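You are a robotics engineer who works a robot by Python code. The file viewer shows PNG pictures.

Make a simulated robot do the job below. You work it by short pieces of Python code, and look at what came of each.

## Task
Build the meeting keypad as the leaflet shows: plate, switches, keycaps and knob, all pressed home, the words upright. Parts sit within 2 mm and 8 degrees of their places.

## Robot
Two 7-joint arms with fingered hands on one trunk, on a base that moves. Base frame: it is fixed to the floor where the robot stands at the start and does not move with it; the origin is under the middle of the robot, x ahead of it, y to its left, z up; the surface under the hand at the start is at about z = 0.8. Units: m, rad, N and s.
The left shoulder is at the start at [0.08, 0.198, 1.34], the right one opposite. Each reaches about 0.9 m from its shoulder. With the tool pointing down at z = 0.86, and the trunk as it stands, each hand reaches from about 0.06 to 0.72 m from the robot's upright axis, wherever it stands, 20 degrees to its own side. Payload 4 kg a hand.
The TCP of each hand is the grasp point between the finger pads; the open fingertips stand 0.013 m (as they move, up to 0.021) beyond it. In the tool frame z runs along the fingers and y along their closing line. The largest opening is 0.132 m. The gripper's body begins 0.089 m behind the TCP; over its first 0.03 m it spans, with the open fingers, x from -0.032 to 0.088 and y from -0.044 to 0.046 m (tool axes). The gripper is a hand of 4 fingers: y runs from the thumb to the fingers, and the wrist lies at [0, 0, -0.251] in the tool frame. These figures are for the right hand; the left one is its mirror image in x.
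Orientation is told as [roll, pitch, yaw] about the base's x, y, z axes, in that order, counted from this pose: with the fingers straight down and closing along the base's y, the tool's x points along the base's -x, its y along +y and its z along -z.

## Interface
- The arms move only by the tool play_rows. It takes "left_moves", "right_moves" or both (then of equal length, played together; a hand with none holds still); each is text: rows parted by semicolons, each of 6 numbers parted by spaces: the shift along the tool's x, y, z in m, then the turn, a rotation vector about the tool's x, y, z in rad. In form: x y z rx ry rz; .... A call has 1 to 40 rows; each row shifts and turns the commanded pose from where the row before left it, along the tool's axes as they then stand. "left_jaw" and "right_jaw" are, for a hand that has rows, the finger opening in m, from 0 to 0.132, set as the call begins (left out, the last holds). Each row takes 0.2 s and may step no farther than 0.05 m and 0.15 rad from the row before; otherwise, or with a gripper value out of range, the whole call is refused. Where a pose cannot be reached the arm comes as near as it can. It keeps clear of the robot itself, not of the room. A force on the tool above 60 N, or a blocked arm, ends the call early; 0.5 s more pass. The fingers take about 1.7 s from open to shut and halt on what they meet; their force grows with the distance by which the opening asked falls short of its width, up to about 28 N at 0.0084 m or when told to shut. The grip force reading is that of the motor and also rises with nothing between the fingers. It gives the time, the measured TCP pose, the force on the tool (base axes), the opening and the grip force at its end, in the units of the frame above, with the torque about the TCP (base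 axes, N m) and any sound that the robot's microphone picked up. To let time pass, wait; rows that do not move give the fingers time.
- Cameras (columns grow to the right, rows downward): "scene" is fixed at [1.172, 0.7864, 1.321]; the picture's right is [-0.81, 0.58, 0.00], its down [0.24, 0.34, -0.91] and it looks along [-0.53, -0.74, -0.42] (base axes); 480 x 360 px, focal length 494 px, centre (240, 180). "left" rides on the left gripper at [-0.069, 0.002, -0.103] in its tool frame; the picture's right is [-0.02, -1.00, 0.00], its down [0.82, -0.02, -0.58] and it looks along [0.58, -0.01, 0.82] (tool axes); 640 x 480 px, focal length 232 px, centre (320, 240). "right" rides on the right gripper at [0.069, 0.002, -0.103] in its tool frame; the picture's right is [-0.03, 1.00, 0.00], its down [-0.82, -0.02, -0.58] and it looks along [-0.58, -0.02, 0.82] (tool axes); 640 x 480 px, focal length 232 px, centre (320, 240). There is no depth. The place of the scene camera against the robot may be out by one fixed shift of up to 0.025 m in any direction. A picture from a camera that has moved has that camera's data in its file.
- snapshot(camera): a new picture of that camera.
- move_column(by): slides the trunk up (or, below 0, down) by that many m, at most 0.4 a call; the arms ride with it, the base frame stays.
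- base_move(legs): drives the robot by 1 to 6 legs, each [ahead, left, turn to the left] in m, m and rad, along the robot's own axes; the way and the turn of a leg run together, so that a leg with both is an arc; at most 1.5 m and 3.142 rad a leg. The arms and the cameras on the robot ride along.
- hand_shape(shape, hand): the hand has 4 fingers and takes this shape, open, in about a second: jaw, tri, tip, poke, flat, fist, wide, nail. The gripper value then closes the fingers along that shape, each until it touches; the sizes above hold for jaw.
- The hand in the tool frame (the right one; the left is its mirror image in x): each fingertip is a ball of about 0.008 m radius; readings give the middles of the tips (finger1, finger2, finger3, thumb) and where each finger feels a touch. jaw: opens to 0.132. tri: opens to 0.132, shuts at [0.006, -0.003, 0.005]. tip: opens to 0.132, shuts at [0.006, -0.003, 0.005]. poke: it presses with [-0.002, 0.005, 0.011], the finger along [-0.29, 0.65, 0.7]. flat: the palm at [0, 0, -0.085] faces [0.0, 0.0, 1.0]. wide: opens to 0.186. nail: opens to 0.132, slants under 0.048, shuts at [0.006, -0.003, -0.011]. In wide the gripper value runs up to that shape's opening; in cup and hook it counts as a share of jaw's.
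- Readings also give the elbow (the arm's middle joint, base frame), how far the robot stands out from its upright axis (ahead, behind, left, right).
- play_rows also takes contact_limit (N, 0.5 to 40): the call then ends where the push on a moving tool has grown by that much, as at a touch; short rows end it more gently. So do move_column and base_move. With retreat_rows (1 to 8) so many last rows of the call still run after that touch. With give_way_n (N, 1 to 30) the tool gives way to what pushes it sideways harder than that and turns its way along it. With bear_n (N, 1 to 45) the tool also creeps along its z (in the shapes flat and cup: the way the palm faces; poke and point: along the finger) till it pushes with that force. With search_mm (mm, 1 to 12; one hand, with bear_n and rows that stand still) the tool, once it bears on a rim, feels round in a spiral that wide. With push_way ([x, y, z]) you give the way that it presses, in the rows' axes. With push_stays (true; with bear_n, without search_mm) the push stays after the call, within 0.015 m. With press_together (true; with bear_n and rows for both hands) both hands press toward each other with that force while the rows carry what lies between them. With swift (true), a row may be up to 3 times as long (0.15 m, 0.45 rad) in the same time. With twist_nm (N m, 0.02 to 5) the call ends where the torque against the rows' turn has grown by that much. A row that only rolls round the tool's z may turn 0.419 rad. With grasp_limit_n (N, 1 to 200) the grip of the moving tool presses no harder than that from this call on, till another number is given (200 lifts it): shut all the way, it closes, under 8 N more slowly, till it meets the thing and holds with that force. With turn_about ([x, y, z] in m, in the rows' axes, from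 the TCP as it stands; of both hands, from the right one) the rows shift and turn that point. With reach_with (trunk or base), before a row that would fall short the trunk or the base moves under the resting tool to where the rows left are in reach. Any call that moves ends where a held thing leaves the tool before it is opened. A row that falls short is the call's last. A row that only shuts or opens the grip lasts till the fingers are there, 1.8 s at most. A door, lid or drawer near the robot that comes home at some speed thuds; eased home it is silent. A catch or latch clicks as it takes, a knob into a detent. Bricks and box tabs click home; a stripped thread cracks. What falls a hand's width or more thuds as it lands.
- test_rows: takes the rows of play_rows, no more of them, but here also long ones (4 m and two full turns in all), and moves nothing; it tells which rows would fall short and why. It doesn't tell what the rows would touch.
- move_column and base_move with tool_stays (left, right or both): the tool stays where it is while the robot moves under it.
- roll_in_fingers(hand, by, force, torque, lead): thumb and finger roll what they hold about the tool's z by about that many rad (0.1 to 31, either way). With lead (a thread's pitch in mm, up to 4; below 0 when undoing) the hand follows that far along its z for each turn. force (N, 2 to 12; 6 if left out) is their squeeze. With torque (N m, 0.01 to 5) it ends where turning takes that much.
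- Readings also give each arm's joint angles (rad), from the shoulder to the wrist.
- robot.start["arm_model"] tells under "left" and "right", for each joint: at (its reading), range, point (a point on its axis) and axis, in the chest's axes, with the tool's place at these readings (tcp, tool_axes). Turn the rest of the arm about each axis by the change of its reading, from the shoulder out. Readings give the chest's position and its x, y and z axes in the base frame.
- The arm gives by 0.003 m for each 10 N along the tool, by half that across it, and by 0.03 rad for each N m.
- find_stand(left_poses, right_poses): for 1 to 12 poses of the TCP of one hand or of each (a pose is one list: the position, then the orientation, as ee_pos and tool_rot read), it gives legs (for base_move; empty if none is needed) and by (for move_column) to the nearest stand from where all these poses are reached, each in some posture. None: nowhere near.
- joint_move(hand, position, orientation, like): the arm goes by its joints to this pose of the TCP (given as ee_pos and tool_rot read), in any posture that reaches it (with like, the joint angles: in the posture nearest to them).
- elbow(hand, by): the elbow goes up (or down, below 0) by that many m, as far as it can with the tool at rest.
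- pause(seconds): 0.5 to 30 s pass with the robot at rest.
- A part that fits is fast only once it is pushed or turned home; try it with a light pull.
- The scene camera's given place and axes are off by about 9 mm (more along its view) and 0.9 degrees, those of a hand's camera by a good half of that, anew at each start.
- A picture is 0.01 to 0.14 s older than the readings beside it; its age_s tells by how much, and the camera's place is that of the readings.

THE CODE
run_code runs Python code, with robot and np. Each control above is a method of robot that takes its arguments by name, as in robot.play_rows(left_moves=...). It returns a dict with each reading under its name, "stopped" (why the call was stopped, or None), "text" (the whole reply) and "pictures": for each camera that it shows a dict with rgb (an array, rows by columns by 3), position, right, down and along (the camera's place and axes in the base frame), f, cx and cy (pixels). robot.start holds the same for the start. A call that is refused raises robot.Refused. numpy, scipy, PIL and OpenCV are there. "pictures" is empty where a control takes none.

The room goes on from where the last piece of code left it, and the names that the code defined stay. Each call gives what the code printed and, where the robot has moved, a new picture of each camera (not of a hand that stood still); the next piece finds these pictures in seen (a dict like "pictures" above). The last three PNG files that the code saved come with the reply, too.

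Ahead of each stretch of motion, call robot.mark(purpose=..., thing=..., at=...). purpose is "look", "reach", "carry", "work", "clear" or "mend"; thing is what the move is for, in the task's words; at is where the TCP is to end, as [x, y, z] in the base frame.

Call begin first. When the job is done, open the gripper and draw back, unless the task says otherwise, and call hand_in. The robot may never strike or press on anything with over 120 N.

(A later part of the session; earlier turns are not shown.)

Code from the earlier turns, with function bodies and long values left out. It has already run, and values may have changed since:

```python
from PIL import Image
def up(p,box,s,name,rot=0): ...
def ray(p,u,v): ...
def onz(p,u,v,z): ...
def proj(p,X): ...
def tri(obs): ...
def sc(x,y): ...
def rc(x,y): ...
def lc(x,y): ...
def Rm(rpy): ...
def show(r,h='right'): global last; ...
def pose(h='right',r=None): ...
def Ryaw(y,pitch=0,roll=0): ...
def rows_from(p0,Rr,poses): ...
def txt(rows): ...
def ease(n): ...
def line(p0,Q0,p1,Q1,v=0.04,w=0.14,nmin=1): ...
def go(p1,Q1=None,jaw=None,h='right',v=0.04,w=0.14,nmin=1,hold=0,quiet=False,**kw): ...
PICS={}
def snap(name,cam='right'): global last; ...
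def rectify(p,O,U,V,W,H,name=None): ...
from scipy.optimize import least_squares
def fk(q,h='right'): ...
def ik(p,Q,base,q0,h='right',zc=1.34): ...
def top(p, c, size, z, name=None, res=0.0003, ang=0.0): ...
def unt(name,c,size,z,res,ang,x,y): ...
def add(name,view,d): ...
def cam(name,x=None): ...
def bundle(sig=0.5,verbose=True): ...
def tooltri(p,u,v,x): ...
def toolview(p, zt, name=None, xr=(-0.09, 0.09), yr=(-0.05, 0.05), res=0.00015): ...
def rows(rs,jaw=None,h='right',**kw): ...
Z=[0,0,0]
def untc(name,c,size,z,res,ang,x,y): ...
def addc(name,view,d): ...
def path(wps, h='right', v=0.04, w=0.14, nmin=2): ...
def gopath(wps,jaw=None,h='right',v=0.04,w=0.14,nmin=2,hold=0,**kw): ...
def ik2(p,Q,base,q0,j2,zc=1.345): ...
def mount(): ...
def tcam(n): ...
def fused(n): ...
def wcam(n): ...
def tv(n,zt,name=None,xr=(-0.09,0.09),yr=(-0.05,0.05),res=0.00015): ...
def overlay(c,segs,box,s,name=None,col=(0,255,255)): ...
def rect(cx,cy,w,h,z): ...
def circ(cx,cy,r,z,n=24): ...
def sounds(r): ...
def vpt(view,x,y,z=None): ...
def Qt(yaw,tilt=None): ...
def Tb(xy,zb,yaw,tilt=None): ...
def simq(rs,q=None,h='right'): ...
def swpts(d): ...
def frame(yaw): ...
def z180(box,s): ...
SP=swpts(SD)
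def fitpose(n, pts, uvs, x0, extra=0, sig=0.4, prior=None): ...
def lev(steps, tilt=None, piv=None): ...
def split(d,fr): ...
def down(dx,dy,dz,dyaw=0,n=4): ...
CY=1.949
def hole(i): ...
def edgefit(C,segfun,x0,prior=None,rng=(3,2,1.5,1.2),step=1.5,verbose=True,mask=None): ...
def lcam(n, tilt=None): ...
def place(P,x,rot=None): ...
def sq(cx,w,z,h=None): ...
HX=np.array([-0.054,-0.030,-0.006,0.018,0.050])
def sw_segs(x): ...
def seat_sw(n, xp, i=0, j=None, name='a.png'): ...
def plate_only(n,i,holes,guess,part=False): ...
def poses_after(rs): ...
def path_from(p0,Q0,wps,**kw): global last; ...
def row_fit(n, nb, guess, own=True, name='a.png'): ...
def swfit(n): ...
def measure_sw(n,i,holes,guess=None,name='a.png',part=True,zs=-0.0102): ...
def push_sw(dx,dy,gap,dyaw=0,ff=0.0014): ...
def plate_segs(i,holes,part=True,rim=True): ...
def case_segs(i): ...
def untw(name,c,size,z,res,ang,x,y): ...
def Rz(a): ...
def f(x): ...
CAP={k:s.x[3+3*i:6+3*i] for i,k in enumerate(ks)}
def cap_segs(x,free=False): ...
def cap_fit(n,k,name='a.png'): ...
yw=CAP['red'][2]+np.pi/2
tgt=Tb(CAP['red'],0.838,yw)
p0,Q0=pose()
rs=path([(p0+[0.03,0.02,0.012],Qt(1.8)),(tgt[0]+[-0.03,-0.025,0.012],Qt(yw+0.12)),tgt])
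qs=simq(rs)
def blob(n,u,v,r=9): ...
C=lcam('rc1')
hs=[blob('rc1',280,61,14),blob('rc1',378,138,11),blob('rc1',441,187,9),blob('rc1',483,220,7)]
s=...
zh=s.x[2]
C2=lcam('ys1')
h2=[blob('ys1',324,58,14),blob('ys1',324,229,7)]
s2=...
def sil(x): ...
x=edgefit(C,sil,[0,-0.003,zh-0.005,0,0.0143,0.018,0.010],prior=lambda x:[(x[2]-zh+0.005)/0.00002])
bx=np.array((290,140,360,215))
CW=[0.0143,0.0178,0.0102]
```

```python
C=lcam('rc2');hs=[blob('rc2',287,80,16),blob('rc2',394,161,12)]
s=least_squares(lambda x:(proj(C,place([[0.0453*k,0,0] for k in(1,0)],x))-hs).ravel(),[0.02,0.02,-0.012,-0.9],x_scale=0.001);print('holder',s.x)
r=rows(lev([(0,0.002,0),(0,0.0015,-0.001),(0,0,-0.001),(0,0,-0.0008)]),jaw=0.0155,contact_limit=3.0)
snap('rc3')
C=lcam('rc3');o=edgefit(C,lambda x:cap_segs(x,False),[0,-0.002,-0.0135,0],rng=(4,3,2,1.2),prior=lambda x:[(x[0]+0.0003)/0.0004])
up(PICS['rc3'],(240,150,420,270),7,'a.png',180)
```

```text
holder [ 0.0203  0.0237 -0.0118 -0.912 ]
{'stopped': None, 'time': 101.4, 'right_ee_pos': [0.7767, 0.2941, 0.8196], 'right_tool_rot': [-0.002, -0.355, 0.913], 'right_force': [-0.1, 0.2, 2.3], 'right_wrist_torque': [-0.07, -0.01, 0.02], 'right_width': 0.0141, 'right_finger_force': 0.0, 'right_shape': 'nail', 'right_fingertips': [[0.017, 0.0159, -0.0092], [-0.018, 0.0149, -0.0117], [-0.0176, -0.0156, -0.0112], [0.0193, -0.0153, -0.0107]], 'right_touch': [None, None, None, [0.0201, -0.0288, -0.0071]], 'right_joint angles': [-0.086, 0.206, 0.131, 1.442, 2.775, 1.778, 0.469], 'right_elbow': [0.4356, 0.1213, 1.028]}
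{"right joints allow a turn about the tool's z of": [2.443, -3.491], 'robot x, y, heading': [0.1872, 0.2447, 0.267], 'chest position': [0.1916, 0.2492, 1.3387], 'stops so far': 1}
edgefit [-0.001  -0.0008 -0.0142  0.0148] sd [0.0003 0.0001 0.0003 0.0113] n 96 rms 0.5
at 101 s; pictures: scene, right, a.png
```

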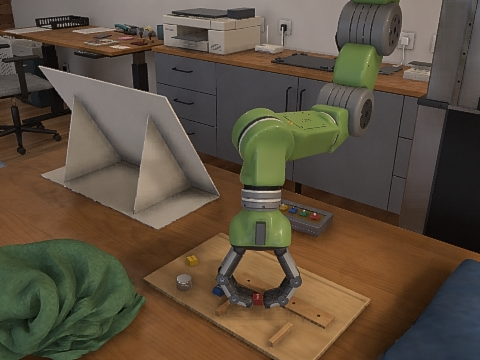

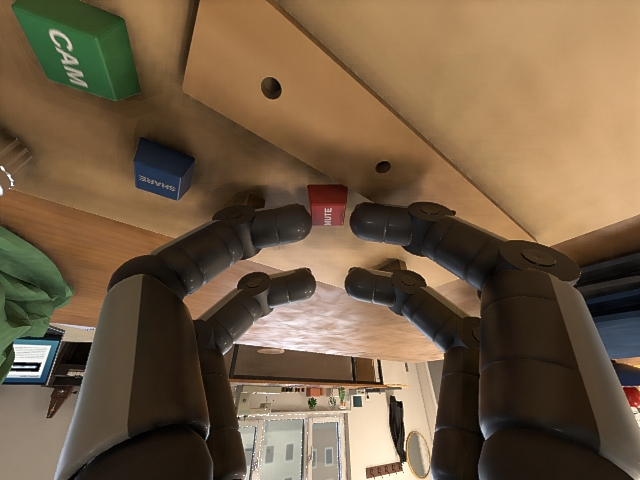

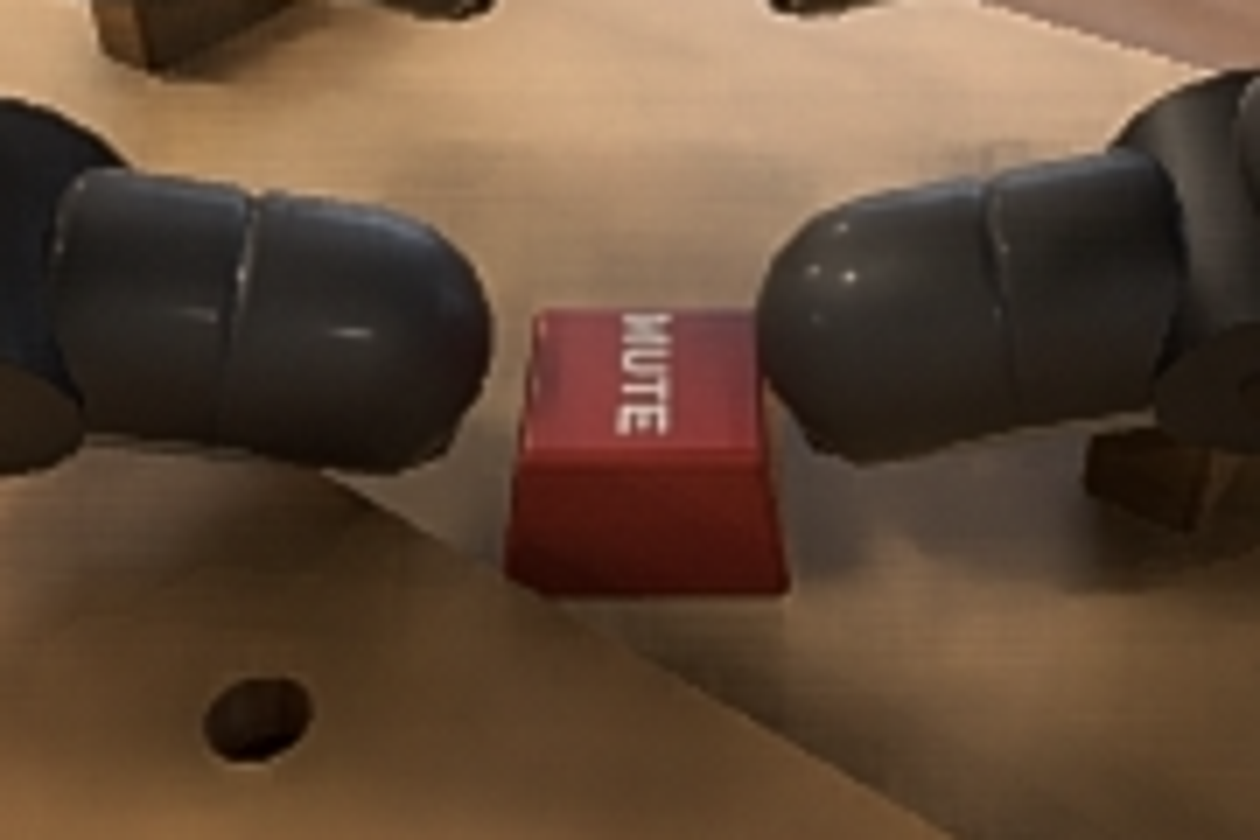

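```python
def cap_held(n,zs,name=None,x0=None,verbose=True):
    C=lcam(n)
    x=edgefit(C,lambda x:cap_segs(x,False),[-0.0008,-0.0005,zs,0,0,0] if x0 is None else x0,rng=(4,3,2,1.2),prior=lambda x:[(x[2]-zs)/0.0002,x[3]/0.04,x[4]/0.05,x[5]/0.06],verbose=verbose)
    if name:
        bx=np.array((280,150,380,250))
        Image.fromarray(np.hstack([overlay(C,list(cap_segs(x)),bx,7),overlay(C,[],bx,7)])).rotate(180).save(name)
    return x
r=rows([Z],jaw=0.0,grasp_limit_n=7)
snap('rc4');cap_held('rc4',-0.0143,'a.png')
ok=r.get('right_touch') and r['right_touch'][0] and r['right_touch'][3]
if ok:
    robot.mark(purpose='carry',thing='red keycap',at=list(Tb(hole(0),0.838,CY)[0]))
    r=rows(lev([(0,0,0.003),(0,0,0.006),(0,0,0.008)]))
    snap('rc5');cap_held('rc5',-0.0143,'b.png')
```

```text
{'stopped': None, 'time': 102.3, 'right_ee_pos': [0.7766, 0.2939, 0.8193], 'right_tool_rot': [-0.002, -0.354, 0.912], 'right_force': [-0.9, 0.3, 2.2], 'right_mean force': [-0.42, -0.06, 2.4], 'right_wrist_torque': [-0.09, -0.01, 0.02], 'right_width': 0.0055, 'right_finger_force': 5.4, 'right_shape': 'nail', 'right_fingertips': [[0.0182, 0.0125, -0.0101], [-0.0181, 0.007, -0.0094], [-0.0183, -0.0074, -0.0104], [0.0187, -0.0122, -0.0116]], 'right_touch': [[0.0214, 0.0078, -0.0056], None, None, [0.0205, -0.014, -0.0071]], 'right_joint angles': [-0.086, 0.206, 0.131, 1.442, 2.773, 1.778, 0.469], 'right_elbow': [0.4356, 0.1213, 1.028]}
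{"right joints allow a turn about the tool's z of": [2.443, -3.491], 'robot x, y, heading': [0.1872, 0.2447, 0.267], 'chest position': [0.1916, 0.2494, 1.3386], 'stops so far': 1}
edgefit [-0.0023  0.0006 -0.0147 -0.0139  0.0184  0.0493] sd [0.0003 0.0001 0.0003 0.0126 0.0112 0.0101] n 88 rms 0.43
{'stopped': None, 'time': 103.3, 'right_ee_pos': [0.7774, 0.2941, 0.8343], 'right_tool_rot': [0.0, -0.353, 0.907], 'right_force': [-0.2, -0.4, 0.2], 'right_wrist_torque': [0.04, 0.0, 0.02], 'right_width': 0.0046, 'right_finger_force': 7.0, 'right_shape': 'nail', 'right_fingertips': [[0.0182, 0.0125, -0.0101], [-0.0185, 0.0058, -0.0126], [-0.0177, -0.006, -0.0124], [0.0191, -0.0135, -0.0098]], 'right_touch': [[0.0221, 0.0083, -0.003], None, None, [0.0223, -0.0075, -0.0037]], 'right_joint angles': [-0.084, 0.199, 0.157, 1.466, 2.747, 1.838, 0.449], 'right_elbow': [0.4355, 0.1223, 1.0303]}
{"right joints allow a turn about the tool's z of": [2.443, -3.491], 'robot x, y, heading': [0.1872, 0.2447, 0.267], 'chest position': [0.1918, 0.2491, 1.3386], 'stops so far': 1}
edgefit [-0.0006  0.0003 -0.0145  0.0049  0.0292 -0.1009] sd [0.0002 0.0001 0.0002 0.013  0.0108 0.0065] n 92 rms 0.26
at 103 s; pictures: scene, right, a.png, b.png
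```

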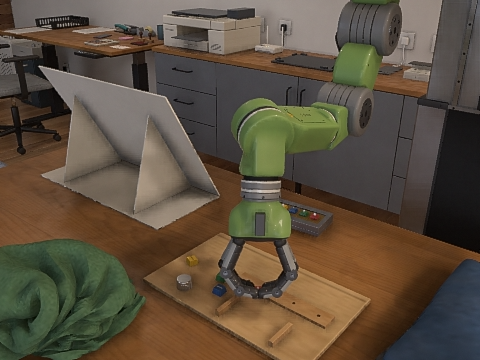

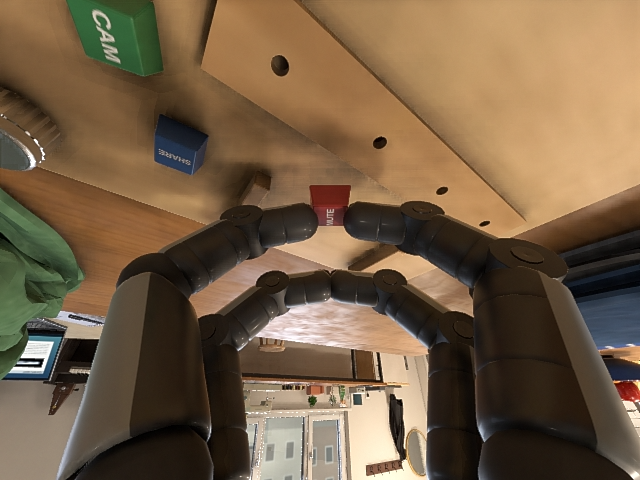

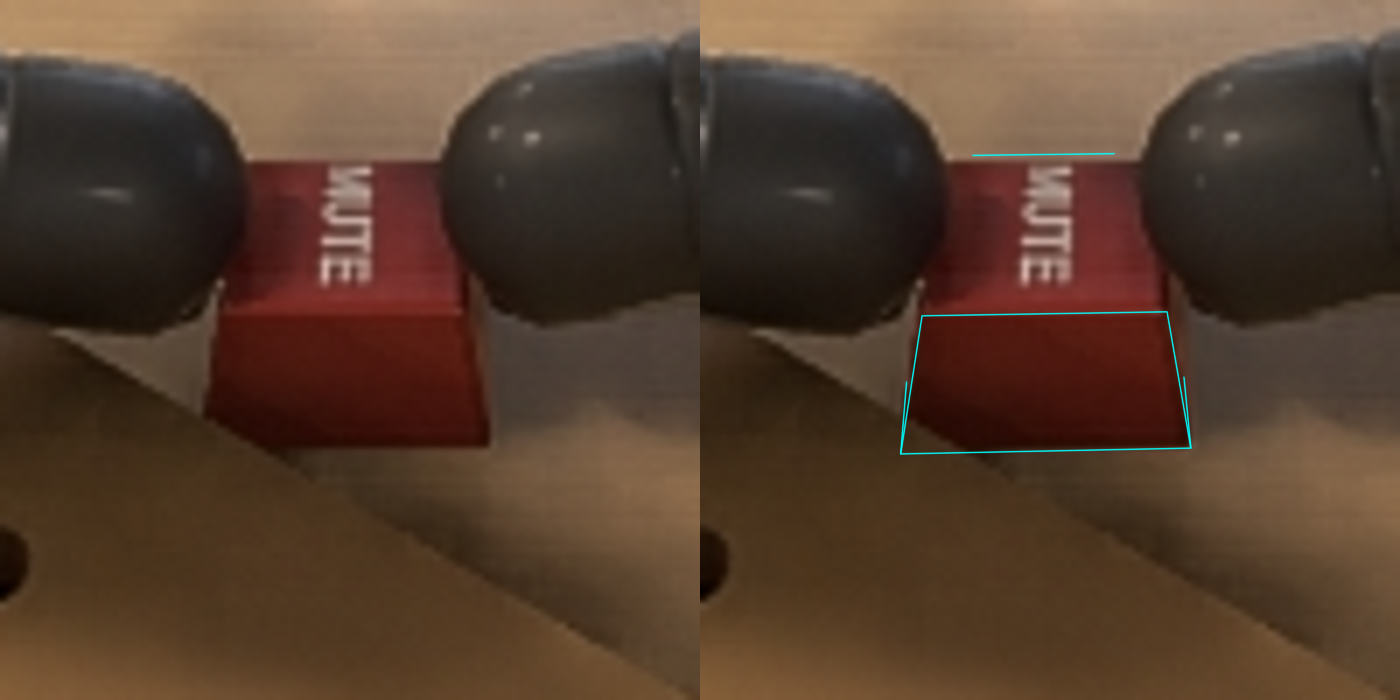

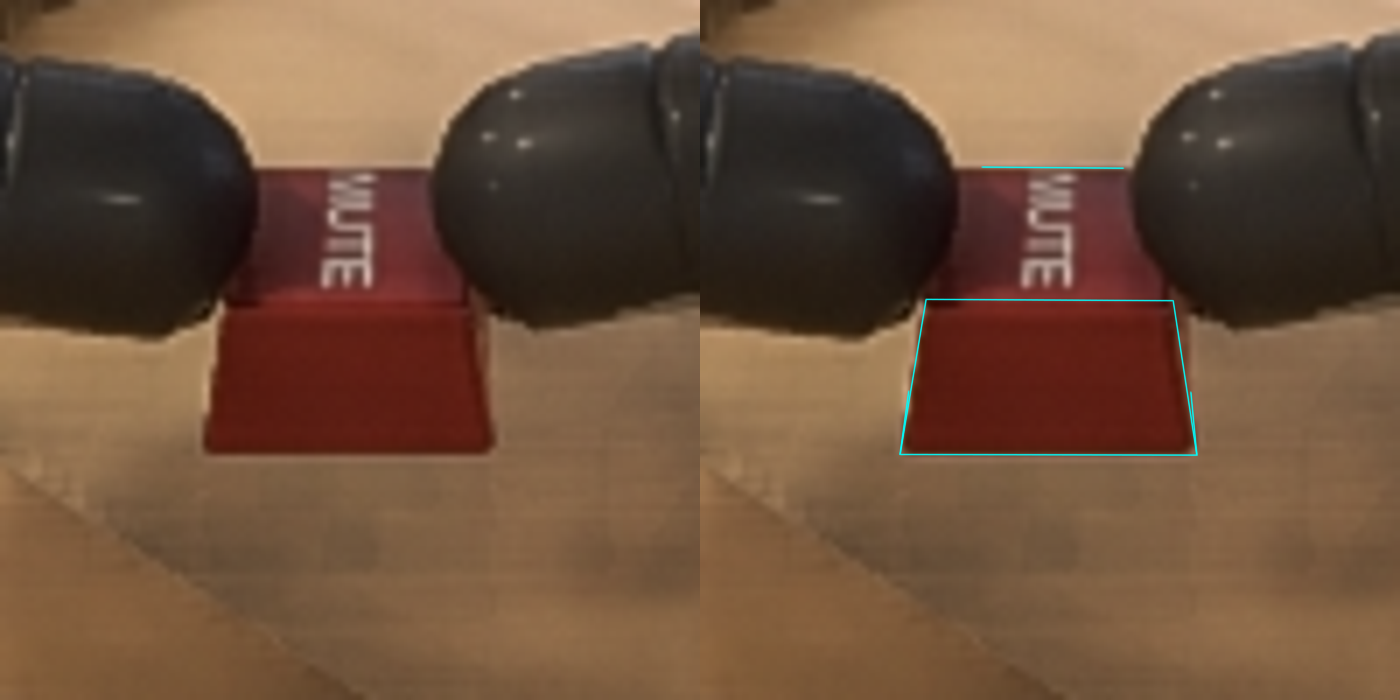

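```python
C=lcam('rc4');hs=[blob('rc4',271,88,16),blob('rc4',383,167,11)]
s=least_squares(lambda x:(proj(C,place([[0.0453*k,0,0] for k in(1,0)],x))-hs).ravel(),[0.02,0.02,-0.012,-0.9],x_scale=0.001);print('holder',s.x)
def cap_sil(x):
    wt,wb,h=CW[0]/2,CW[1]/2,CW[2]
    T=lambda a,b:np.array([a*wt,b*wt,h]);Bo=lambda a,b:np.array([a*wb,b*wb,0])
    sg=[(Bo(1,.75),Bo(1,-1)),(T(-1,.6),T(-1,-.6)),(Bo(1,1),Bo(.35,1)),(Bo(1,-1),Bo(.35,-1))]
    return place(np.array(sg).reshape(-1,3),x).reshape(-1,2,3)
zt=s.x[2]-0.0045
x4=edgefit(C,cap_sil,[-0.001,0,zt,0],prior=lambda x:[(x[2]-zt)/0.00003,x[3]/0.02])
x5=edgefit(lcam('rc5'),cap_sil,[x4[0],0,zt-0.0005,0],prior=lambda x:[(x[0]-x4[0])/0.00003,x[3]/0.02])
HELD=x5.copy()
tgt=Tb(hole(0)-frame(CY)[:2,0]*HELD[0],0.8205+0.010+0.004-HELD[2],CY)
p0,Q0=pose()
rs=path([(p0+[-0.03,-0.02,0.018],Qt(1.03)),(tgt[0]+[0.04,0.025,0.012],Qt(1.8)),tgt]);qs=simq(rs);print(len(rs),np.round(qs.min(0),2),np.round(qs.max(0),2),np.round(qs[-1],2))
assert qs[:,1].min()>-0.7
r=rows(rs)
snap('rc6');up(PICS['rc6'],(260,20,400,250),5,'a.png',180)
```

```text
holder [ 0.0191  0.0198 -0.0097 -0.9198]
edgefit [-0.0016  0.0006 -0.0143 -0.0041] sd [0.0001 0.0001 0.     0.0122] n 45 rms 0.42
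edgefit [-0.0016  0.0003 -0.0148  0.0096] sd [0.     0.0001 0.0001 0.0129] n 48 rms 0.46
11 [-0.07 -0.6   0.18  1.51  2.46  1.89 -1.27] [0.24 0.16 0.49 1.98 2.74 2.56 0.37] [ 0.24 -0.6   0.49  1.98  2.46  2.56 -1.27]
{'stopped': None, 'time': 105.9, 'right_ee_pos': [0.5101, 0.1646, 0.8455], 'right_tool_rot': [0.001, -0.35, 1.95], 'right_force': [0.3, -0.2, 0.2], 'right_wrist_torque': [0.01, -0.01, 0.0], 'right_width': 0.0046, 'right_finger_force': 7.7, 'right_shape': 'nail', 'right_fingertips': [[0.0182, 0.0125, -0.0101], [-0.0185, 0.0058, -0.0126], [-0.0177, -0.006, -0.0124], [0.0191, -0.0135, -0.0098]], 'right_touch': [[0.0225, 0.0078, -0.0033], None, None, [0.0215, -0.0076, -0.0034]], 'right_joint angles': [0.23, -0.616, 0.506, 1.967, 2.468, 2.557, -1.253], 'right_elbow': [0.2347, 0.0759, 1.0303]}
{"right joints allow a turn about the tool's z of": [4.363, -1.222], 'robot x, y, heading': [0.1872, 0.2447, 0.267], 'chest position': [0.1901, 0.2474, 1.339], 'stops so far': 1}
at 106 s; pictures: scene, right, a.png
```

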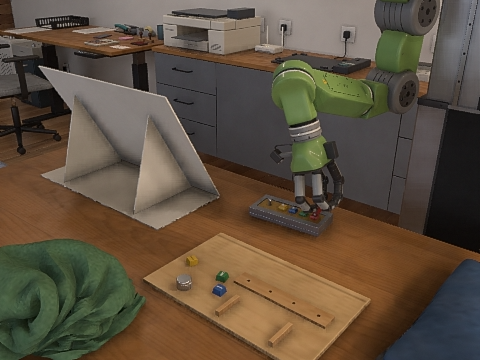

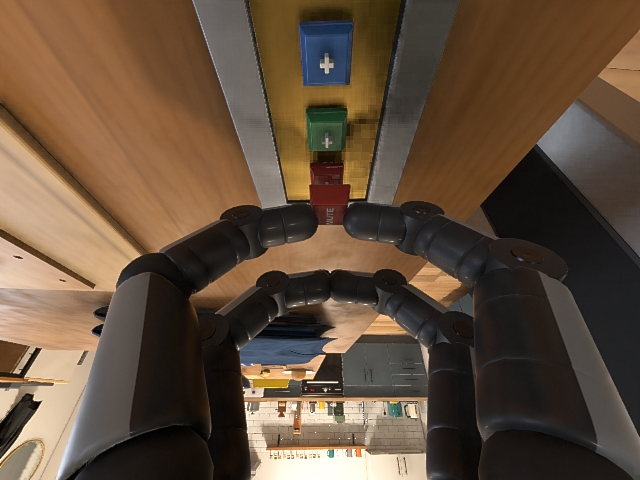

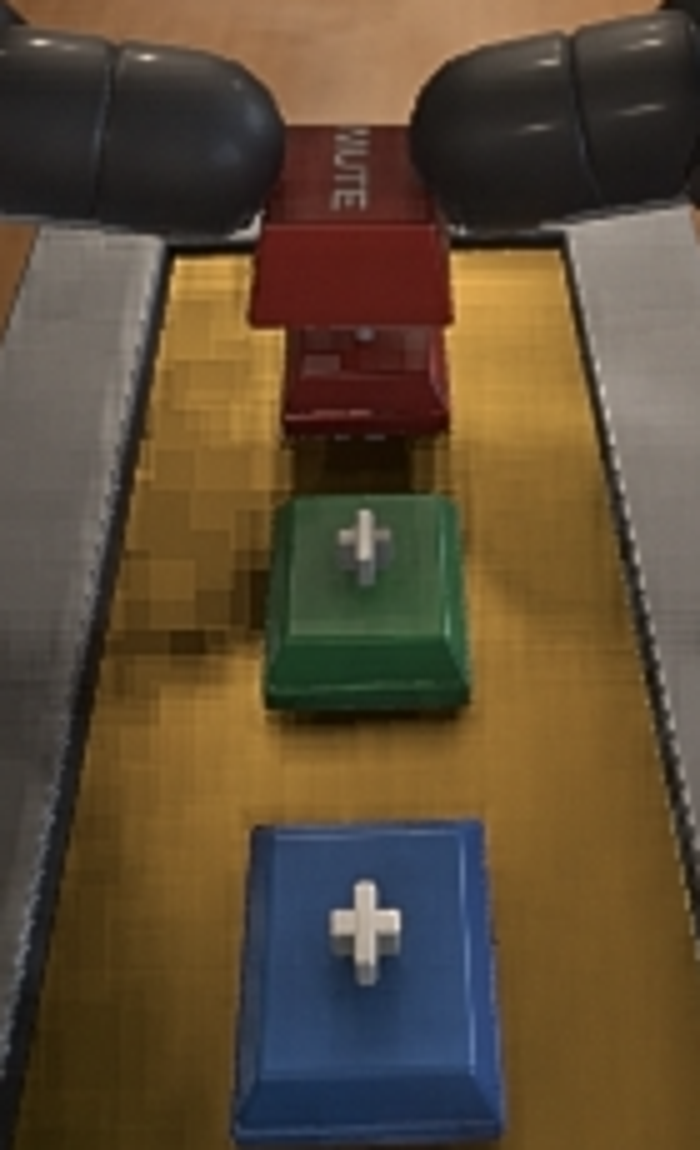

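```python
def row_segs(i,js,own=True):
    P={k:np.array(v) for k,v in SP.items()}
    one=[(P['bNL'],P['bNR']),(P['tNL'],P['tNR']),(P['fNL'],P['fNL']-[0.012,0,0]),(P['fNR'],P['fNR']-[0.012,0,0])]
    stem=[([0.002,sy*0.0006,0.010],[0.0007,sy*0.0006,0.010]) for sy in(-1,1)]+[([-0.0006,sy*0.002,0.010],[0.0006,sy*0.002,0.010]) for sy in(-1,1)]+[([-0.002,-0.0006,0.010],[-0.002,0.0006,0.010])]
    sg=[]
    for j in js: sg+=[np.array(s_)+[HX[j]-HX[i],0,0] for s_ in one+stem]
    if own: sg+=[np.array(one[0])]
    for sy in(-1,1): sg.append(np.array(([0.0,sy*0.0356,0.0025],[min(0.050,0.075-HX[i]),sy*0.0356,0.0025])))
    if i>=2:
        c_=circ(0.050-HX[i],0,0.0042,0,12);sg+=[np.array((c_[k],c_[k+1])) for k in(2,3,8,9)]
    sg=np.array(sg).reshape(-1,3)
    return lambda x:place(sg,x).reshape(-1,2,3)
def measure_cap(n,i,js,guess=None,own=True,name='a.png'):
    if n not in PICS: snap(n)
    C=lcam(n)
    if guess is None: guess=C['F'].T@(np.r_[hole(i),0.8208]-C['Bw'])
    print('guess',guess)
    fn=row_segs(i,js,own);xp=edgefit(C,fn,np.r_[guess,0],rng=(5,3,2,1.2))
    xc=edgefit(C,cap_sil,HELD,prior=lambda x:[(x[0]-HELD[0])/0.00003,x[3]/0.02])
    print('stem top - cap bottom',xp[:3]+[0,0,0.010]-xc[:3],'world yaw',-(xp[3]-xc[3]),'hole world',C['Bw']+C['F']@xp[:3])
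    bx=np.array((260,10,400,250));sg=list(fn(xp))+list(cap_sil(xc))+[place(circ(HX[j]-HX[i],0,.0005,0.010),xp) for j in js]
    Image.fromarray(np.hstack([overlay(C,sg,bx,4.5),overlay(C,[],bx,4.5)])).rotate(180).save(name)
    return xp,xc
xp,xc=measure_cap('rc6',0,[1,2])
```

```text
guess [-0.0007 -0.0011 -0.0287]
edgefit [-0.0001 -0.0011 -0.0293  0.0053] sd [0.     0.     0.     0.0008] n 384 rms 0.39
edgefit [-0.0016  0.0005 -0.0154 -0.0485] sd [0.     0.0001 0.0001 0.0155] n 46 rms 0.53
stem top - cap bottom [ 0.0015 -0.0016 -0.004 ] world yaw -0.05382729752482992 hole world [0.5181 0.1463 0.8202]
at 106 s; pictures: a.png
```

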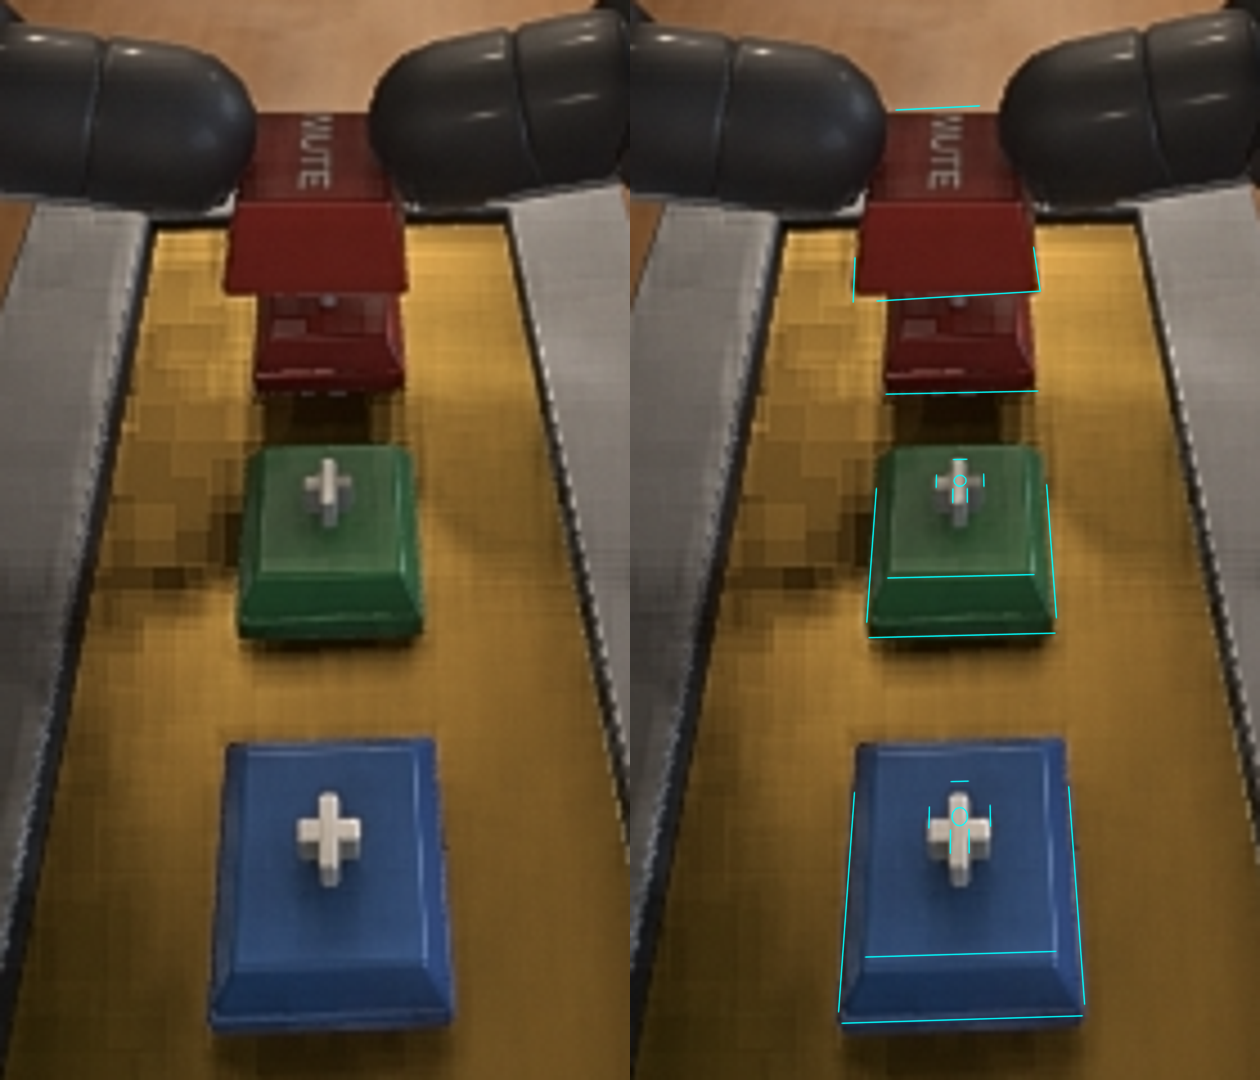

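```python
robot.mark(purpose='work',thing='red keycap',at=list(Tb(hole(0),0.839,CY)[0]))
r=rows(lev([(0.001,-0.001,-0.001),(0.0005,-0.0005,-0.0012)]+[(0,0,-0.0012)]*9),contact_limit=4)
xp,xc=measure_cap('rc7',0,[1,2],own=False)
```

```text
{'stopped': "stopped in row 7 (right hand): the force on the tool changed by as much as was asked; the commanded pose now lies on the row's line, as far along as the tool got", 'time': 107.7, 'right_ee_pos': [0.5127, 0.1657, 0.8411], 'right_tool_rot': [0.003, -0.347, 1.949], 'right_force': [0.7, 1.4, -0.4], 'right_wrist_torque': [0.0, -0.01, -0.01], 'right_width': 0.0048, 'right_finger_force': 7.4, 'right_shape': 'nail', 'right_fingertips': [[0.0182, 0.0125, -0.0101], [-0.0185, 0.0058, -0.0126], [-0.0177, -0.006, -0.0124], [0.0191, -0.0127, -0.0105]], 'right_touch': [[0.0215, 0.0078, -0.0036], None, None, [0.0217, -0.0084, -0.0032]], 'right_joint angles': [0.234, -0.604, 0.494, 1.955, 2.477, 2.539, -1.248], 'right_elbow': [0.2391, 0.0766, 1.0301]}
{"right joints allow a turn about the tool's z of": [4.363, -1.396], 'robot x, y, heading': [0.1872, 0.2447, 0.267], 'chest position': [0.1903, 0.2477, 1.3389], 'stops so far': 1, 'stopped in row 7 (right hand)': "the force on the tool changed by as much as was asked; the commanded pose now lies on the row's line, as far along as the tool got"}
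guess [-0.0021  0.0014 -0.0248]
edgefit [-0.0018  0.0004 -0.0244  0.0046] sd [0.     0.     0.     0.0008] n 374 rms 0.38
edgefit [-0.0016  0.0004 -0.0154  0.0102] sd [0.     0.0001 0.0001 0.0125] n 48 rms 0.24
stem top - cap bottom [-0.0002 -0.      0.001 ] world yaw 0.005608950340656486 hole world [0.5189 0.1469 0.8212]
at 108 s; pictures: scene, right, a.png
```

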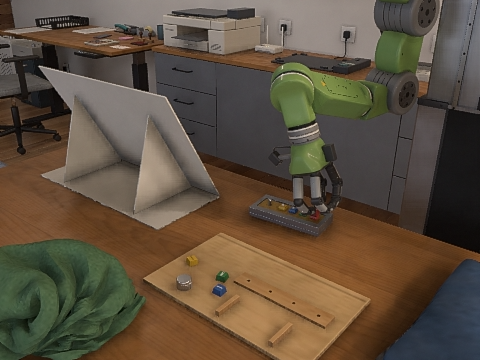

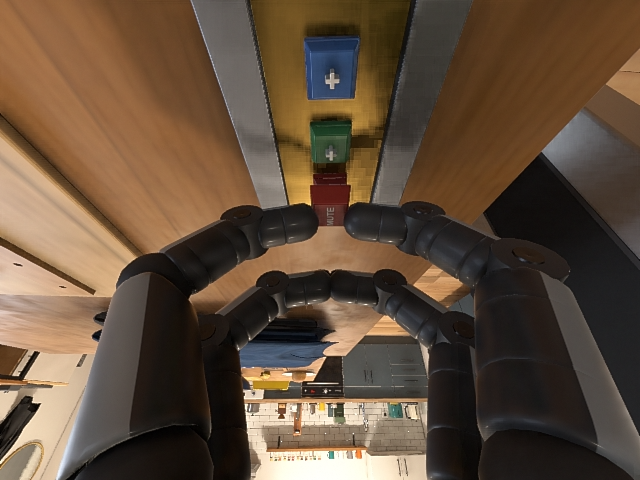

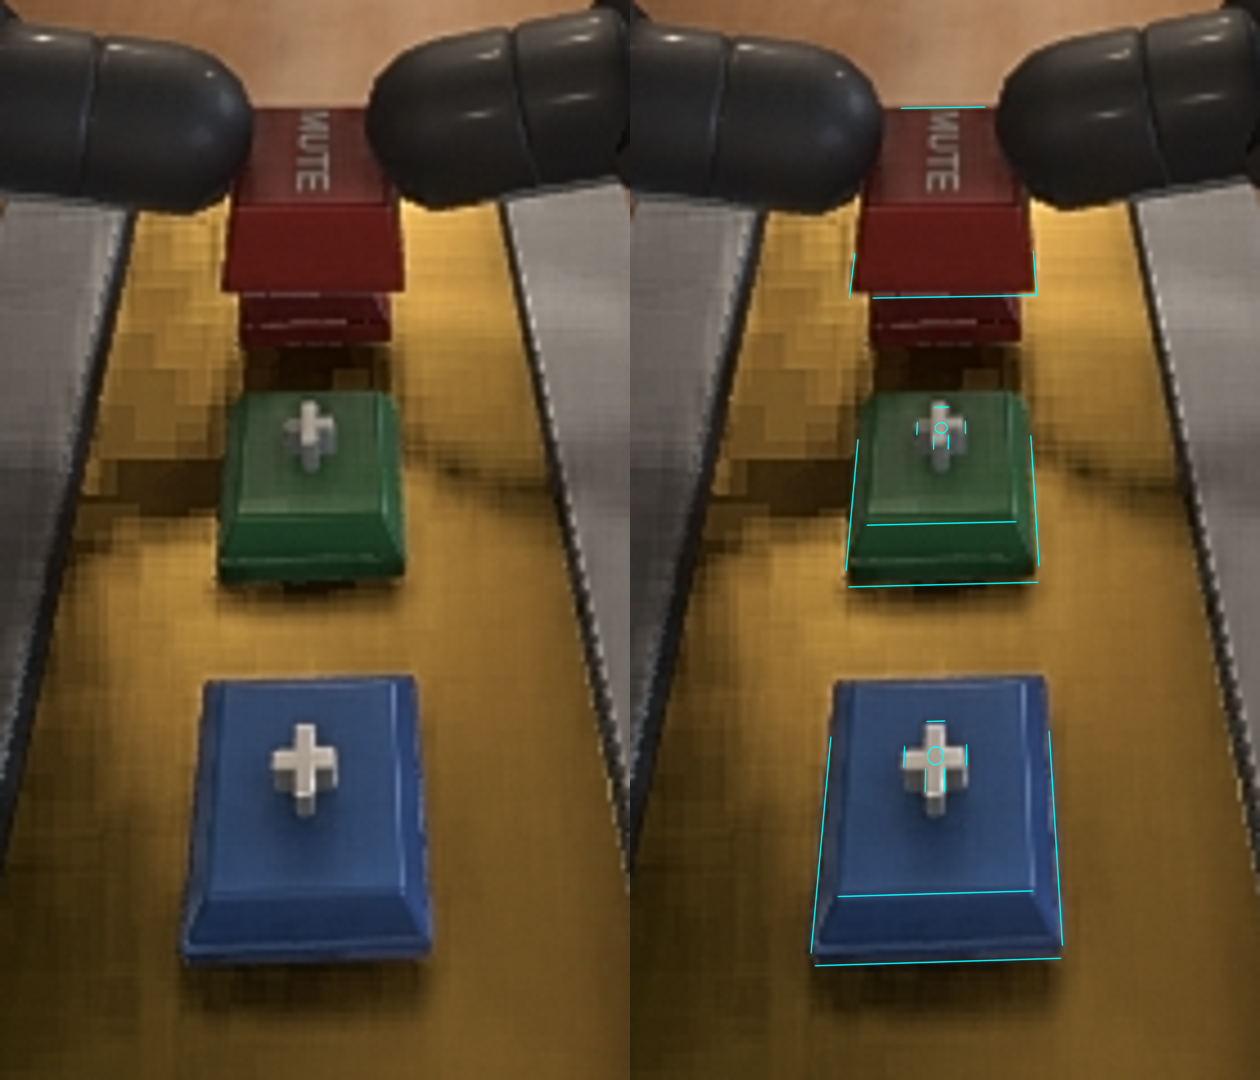

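```python
r=rows(lev([(0.00004,0,-0.0012)]*11),contact_limit=15)
xp,xc=None,None
snap('rc8');C=lcam('rc8')
HELD0=HELD.copy()
xp,xc=measure_cap('rc8',0,[1,2],own=False)
up(PICS['rc8'],(290,160,370,245),12,'b.png',180)
```

```text
{'stopped': "stopped in row 10 (right hand): the force on the tool changed by as much as was asked; the commanded pose now lies on the row's line, as far along as the tool got", 'time': 110.3, 'right_ee_pos': [0.5126, 0.1639, 0.8379], 'right_tool_rot': [0.003, -0.345, 1.949], 'right_force': [-0.7, 3.4, 3.7], 'right_wrist_torque': [-0.08, -0.01, 0.0], 'right_width': 0.005, 'right_finger_force': 7.5, 'right_shape': 'nail', 'right_fingertips': [[0.0179, 0.0134, -0.0103], [-0.0185, 0.0058, -0.0126], [-0.0177, -0.006, -0.0124], [0.0191, -0.0127, -0.0105]], 'right_touch': [[0.0217, 0.0081, -0.0039], None, None, [0.0229, -0.0084, -0.004]], 'right_joint angles': [0.234, -0.599, 0.483, 1.953, 2.489, 2.522, -1.239], 'right_elbow': [0.2391, 0.0766, 1.0301]}
{"right joints allow a turn about the tool's z of": [4.363, -1.571], 'robot x, y, heading': [0.1872, 0.2447, 0.267], 'chest position': [0.1897, 0.2477, 1.338], 'heard': 'snap', 'stops so far': 1, 'stopped in row 10 (right hand)': "the force on the tool changed by as much as was asked; the commanded pose now lies on the row's line, as far along as the tool got"}
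guess [-0.003   0.0009 -0.0211]
edgefit [-0.0019  0.0005 -0.0211  0.0034] sd [0.     0.     0.     0.0008] n 387 rms 0.33
edgefit [-0.0016  0.0006 -0.0142  0.0188] sd [0.     0.0001 0.0001 0.0148] n 42 rms 0.17
stem top - cap bottom [-0.0003 -0.0001  0.0031] world yaw 0.015412047702641696 hole world [0.5186 0.146  0.8208]
at 110 s; pictures: scene, right, a.png, b.png
```

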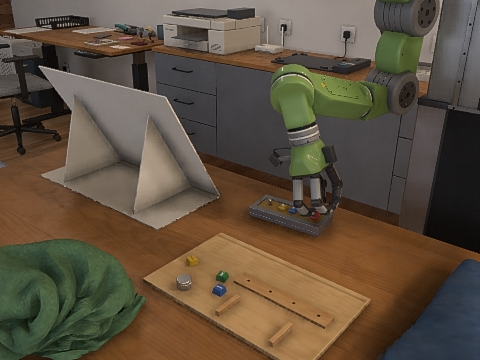

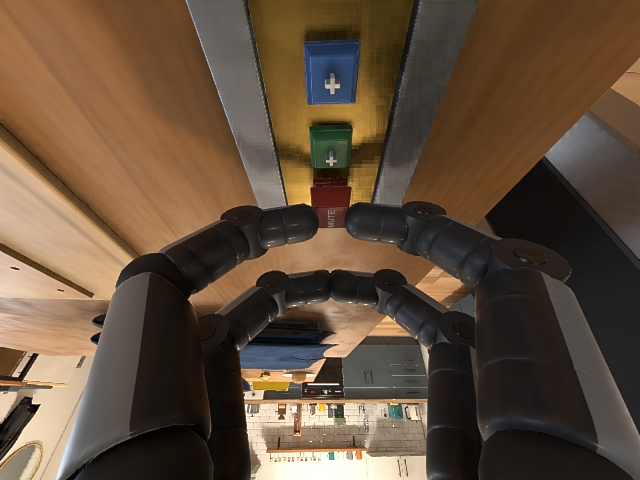

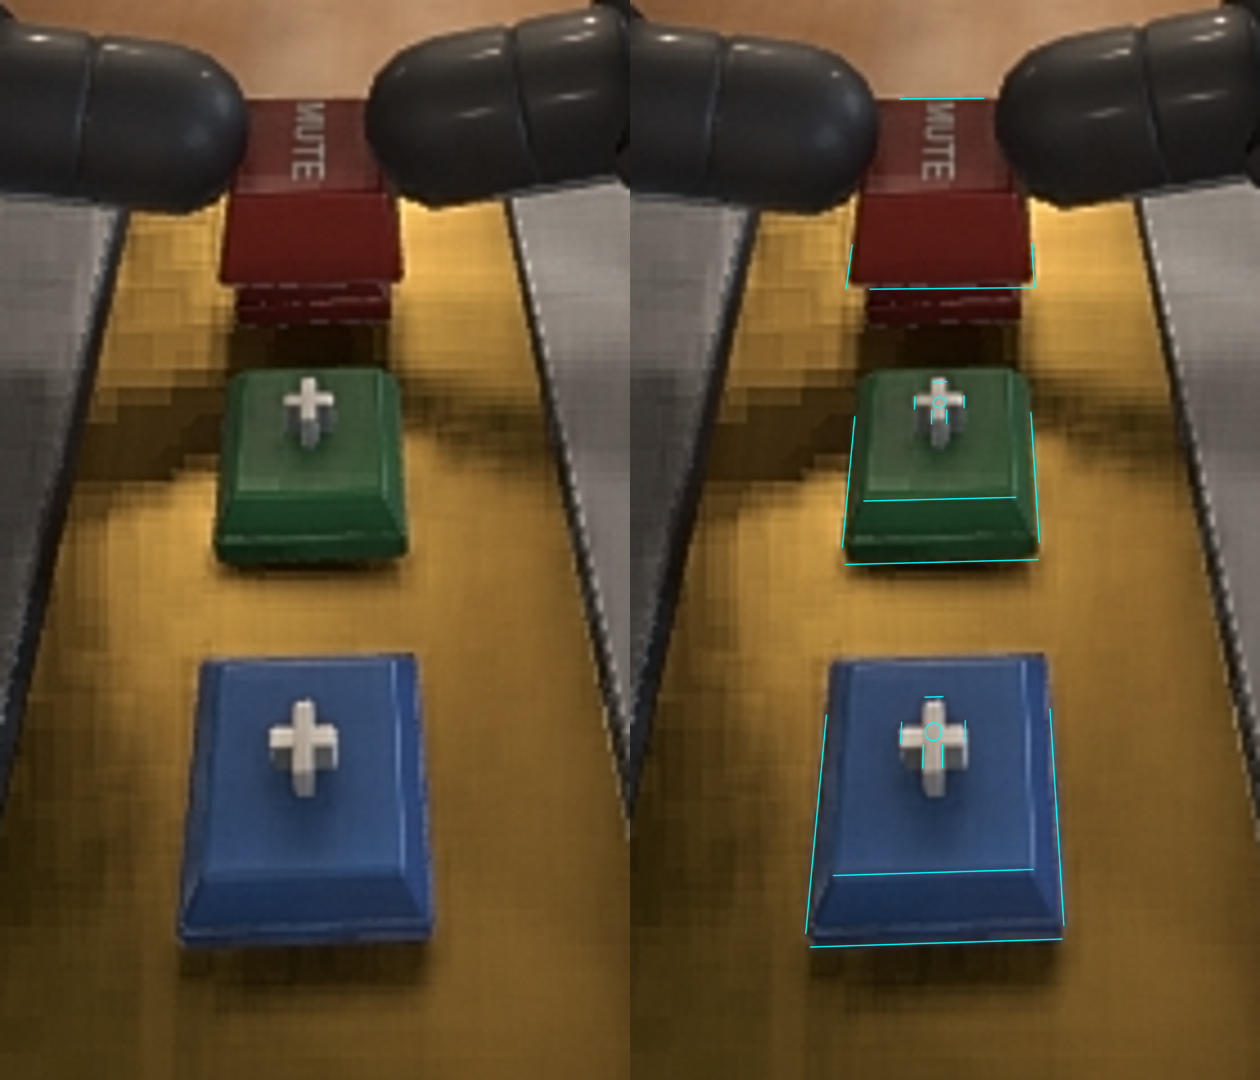

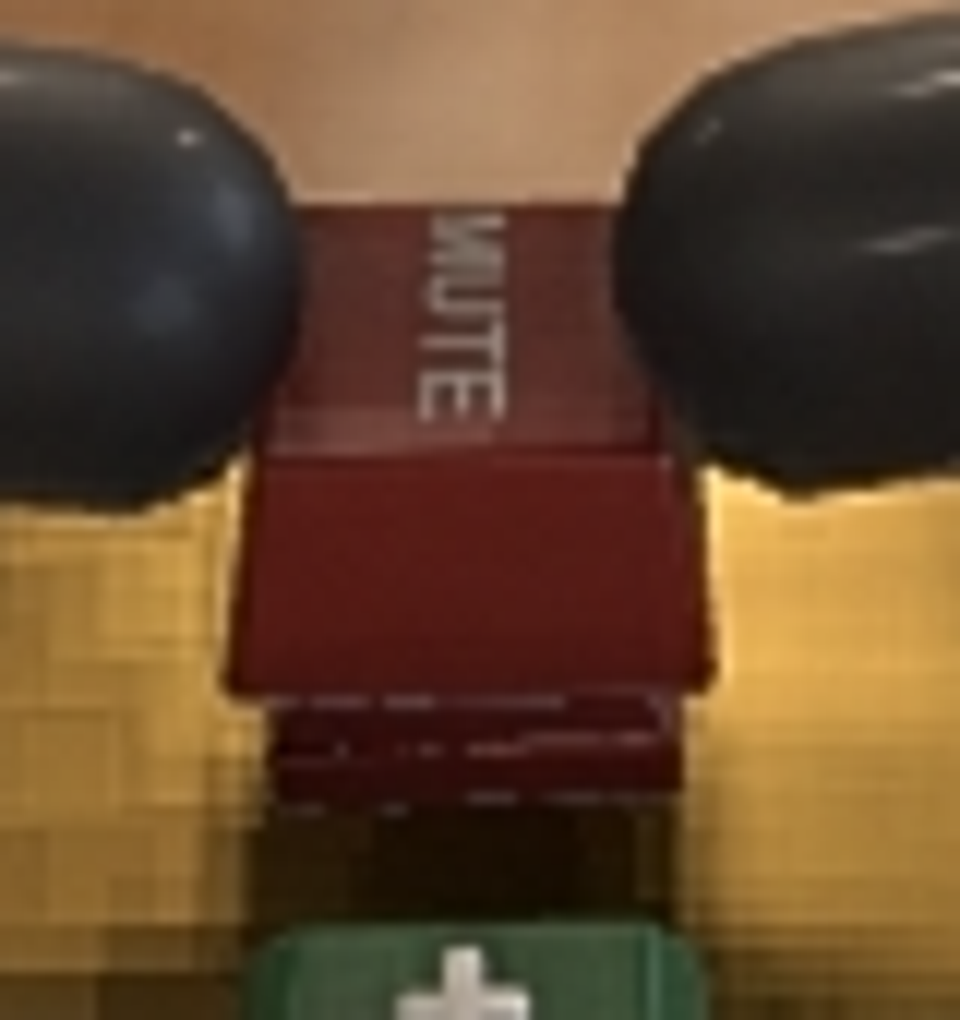

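```python
def cap_seat(n,xp,i,j=None,name=None):
    # height of the cap's underside over the plate, taking it centred on switch j
    C=lcam(n);j=i if j is None else j
    fn=lambda x:cap_sil(np.r_[place([[HX[j]-HX[i],x[1],x[0]]],xp)[0],xp[3]])
    x=edgefit(C,fn,[0.0068,0],rng=(2,1.5,1.0),verbose=False);print('cap',j,'underside over plate',x)
    return x
cap_seat('rc8',xp,0)
r=rows(lev([(-0.0003,0,-0.0012)]+[(0,0,-0.0012)]*8),contact_limit=18)
xp,xc=measure_cap('rc9',0,[1,2],own=False);cap_seat('rc9',xp,0)
Image.fromarray(np.hstack([overlay(PICS[n],[],np.array((300,165,360,235)),11) for n in('rc9','rc8')])).rotate(180).save('b.png')
```

```text
cap 0 underside over plate [0.0067 0.0002]
{'stopped': "stopped in row 9 (right hand): the force on the tool changed by as much as was asked; the commanded pose now lies on the row's line, as far along as the tool got", 'time': 112.6, 'right_ee_pos': [0.5125, 0.1636, 0.8365], 'right_tool_rot': [0.003, -0.342, 1.945], 'right_force': [-2.4, 1.5, 6.5], 'right_wrist_torque': [-0.12, 0.0, -0.08], 'right_width': 0.0057, 'right_finger_force': 6.7, 'right_shape': 'nail', 'right_fingertips': [[0.0179, 0.0144, -0.0116], [-0.0185, 0.0058, -0.0126], [-0.0177, -0.006, -0.0124], [0.0191, -0.0122, -0.0106]], 'right_touch': [[0.023, 0.0088, -0.004], None, None, [0.023, -0.0074, -0.0051]], 'right_joint angles': [0.229, -0.595, 0.48, 1.953, 2.491, 2.517, -1.227], 'right_elbow': [0.2414, 0.0735, 1.0301]}
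{"right joints allow a turn about the tool's z of": [4.189, -1.571], 'robot x, y, heading': [0.1872, 0.2447, 0.267], 'chest position': [0.1887, 0.2476, 1.338], 'stops so far': 1, 'stopped in row 9 (right hand)': "the force on the tool changed by as much as was asked; the commanded pose now lies on the row's line, as far along as the tool got"}
guess [-0.0021  0.0005 -0.0204]
edgefit [-0.0017  0.0008 -0.0205  0.0027] sd [0.     0.     0.     0.0008] n 394 rms 0.36
edgefit [-0.0016  0.001  -0.0136  0.0126] sd [0.     0.0001 0.0001 0.0119] n 48 rms 0.19
stem top - cap bottom [-0.0001 -0.0002  0.0031] world yaw 0.009864135277985743 hole world [0.5177 0.1465 0.8206]
cap 0 underside over plate [0.0068 0.0003]
at 113 s; pictures: scene, a.png, b.png
```

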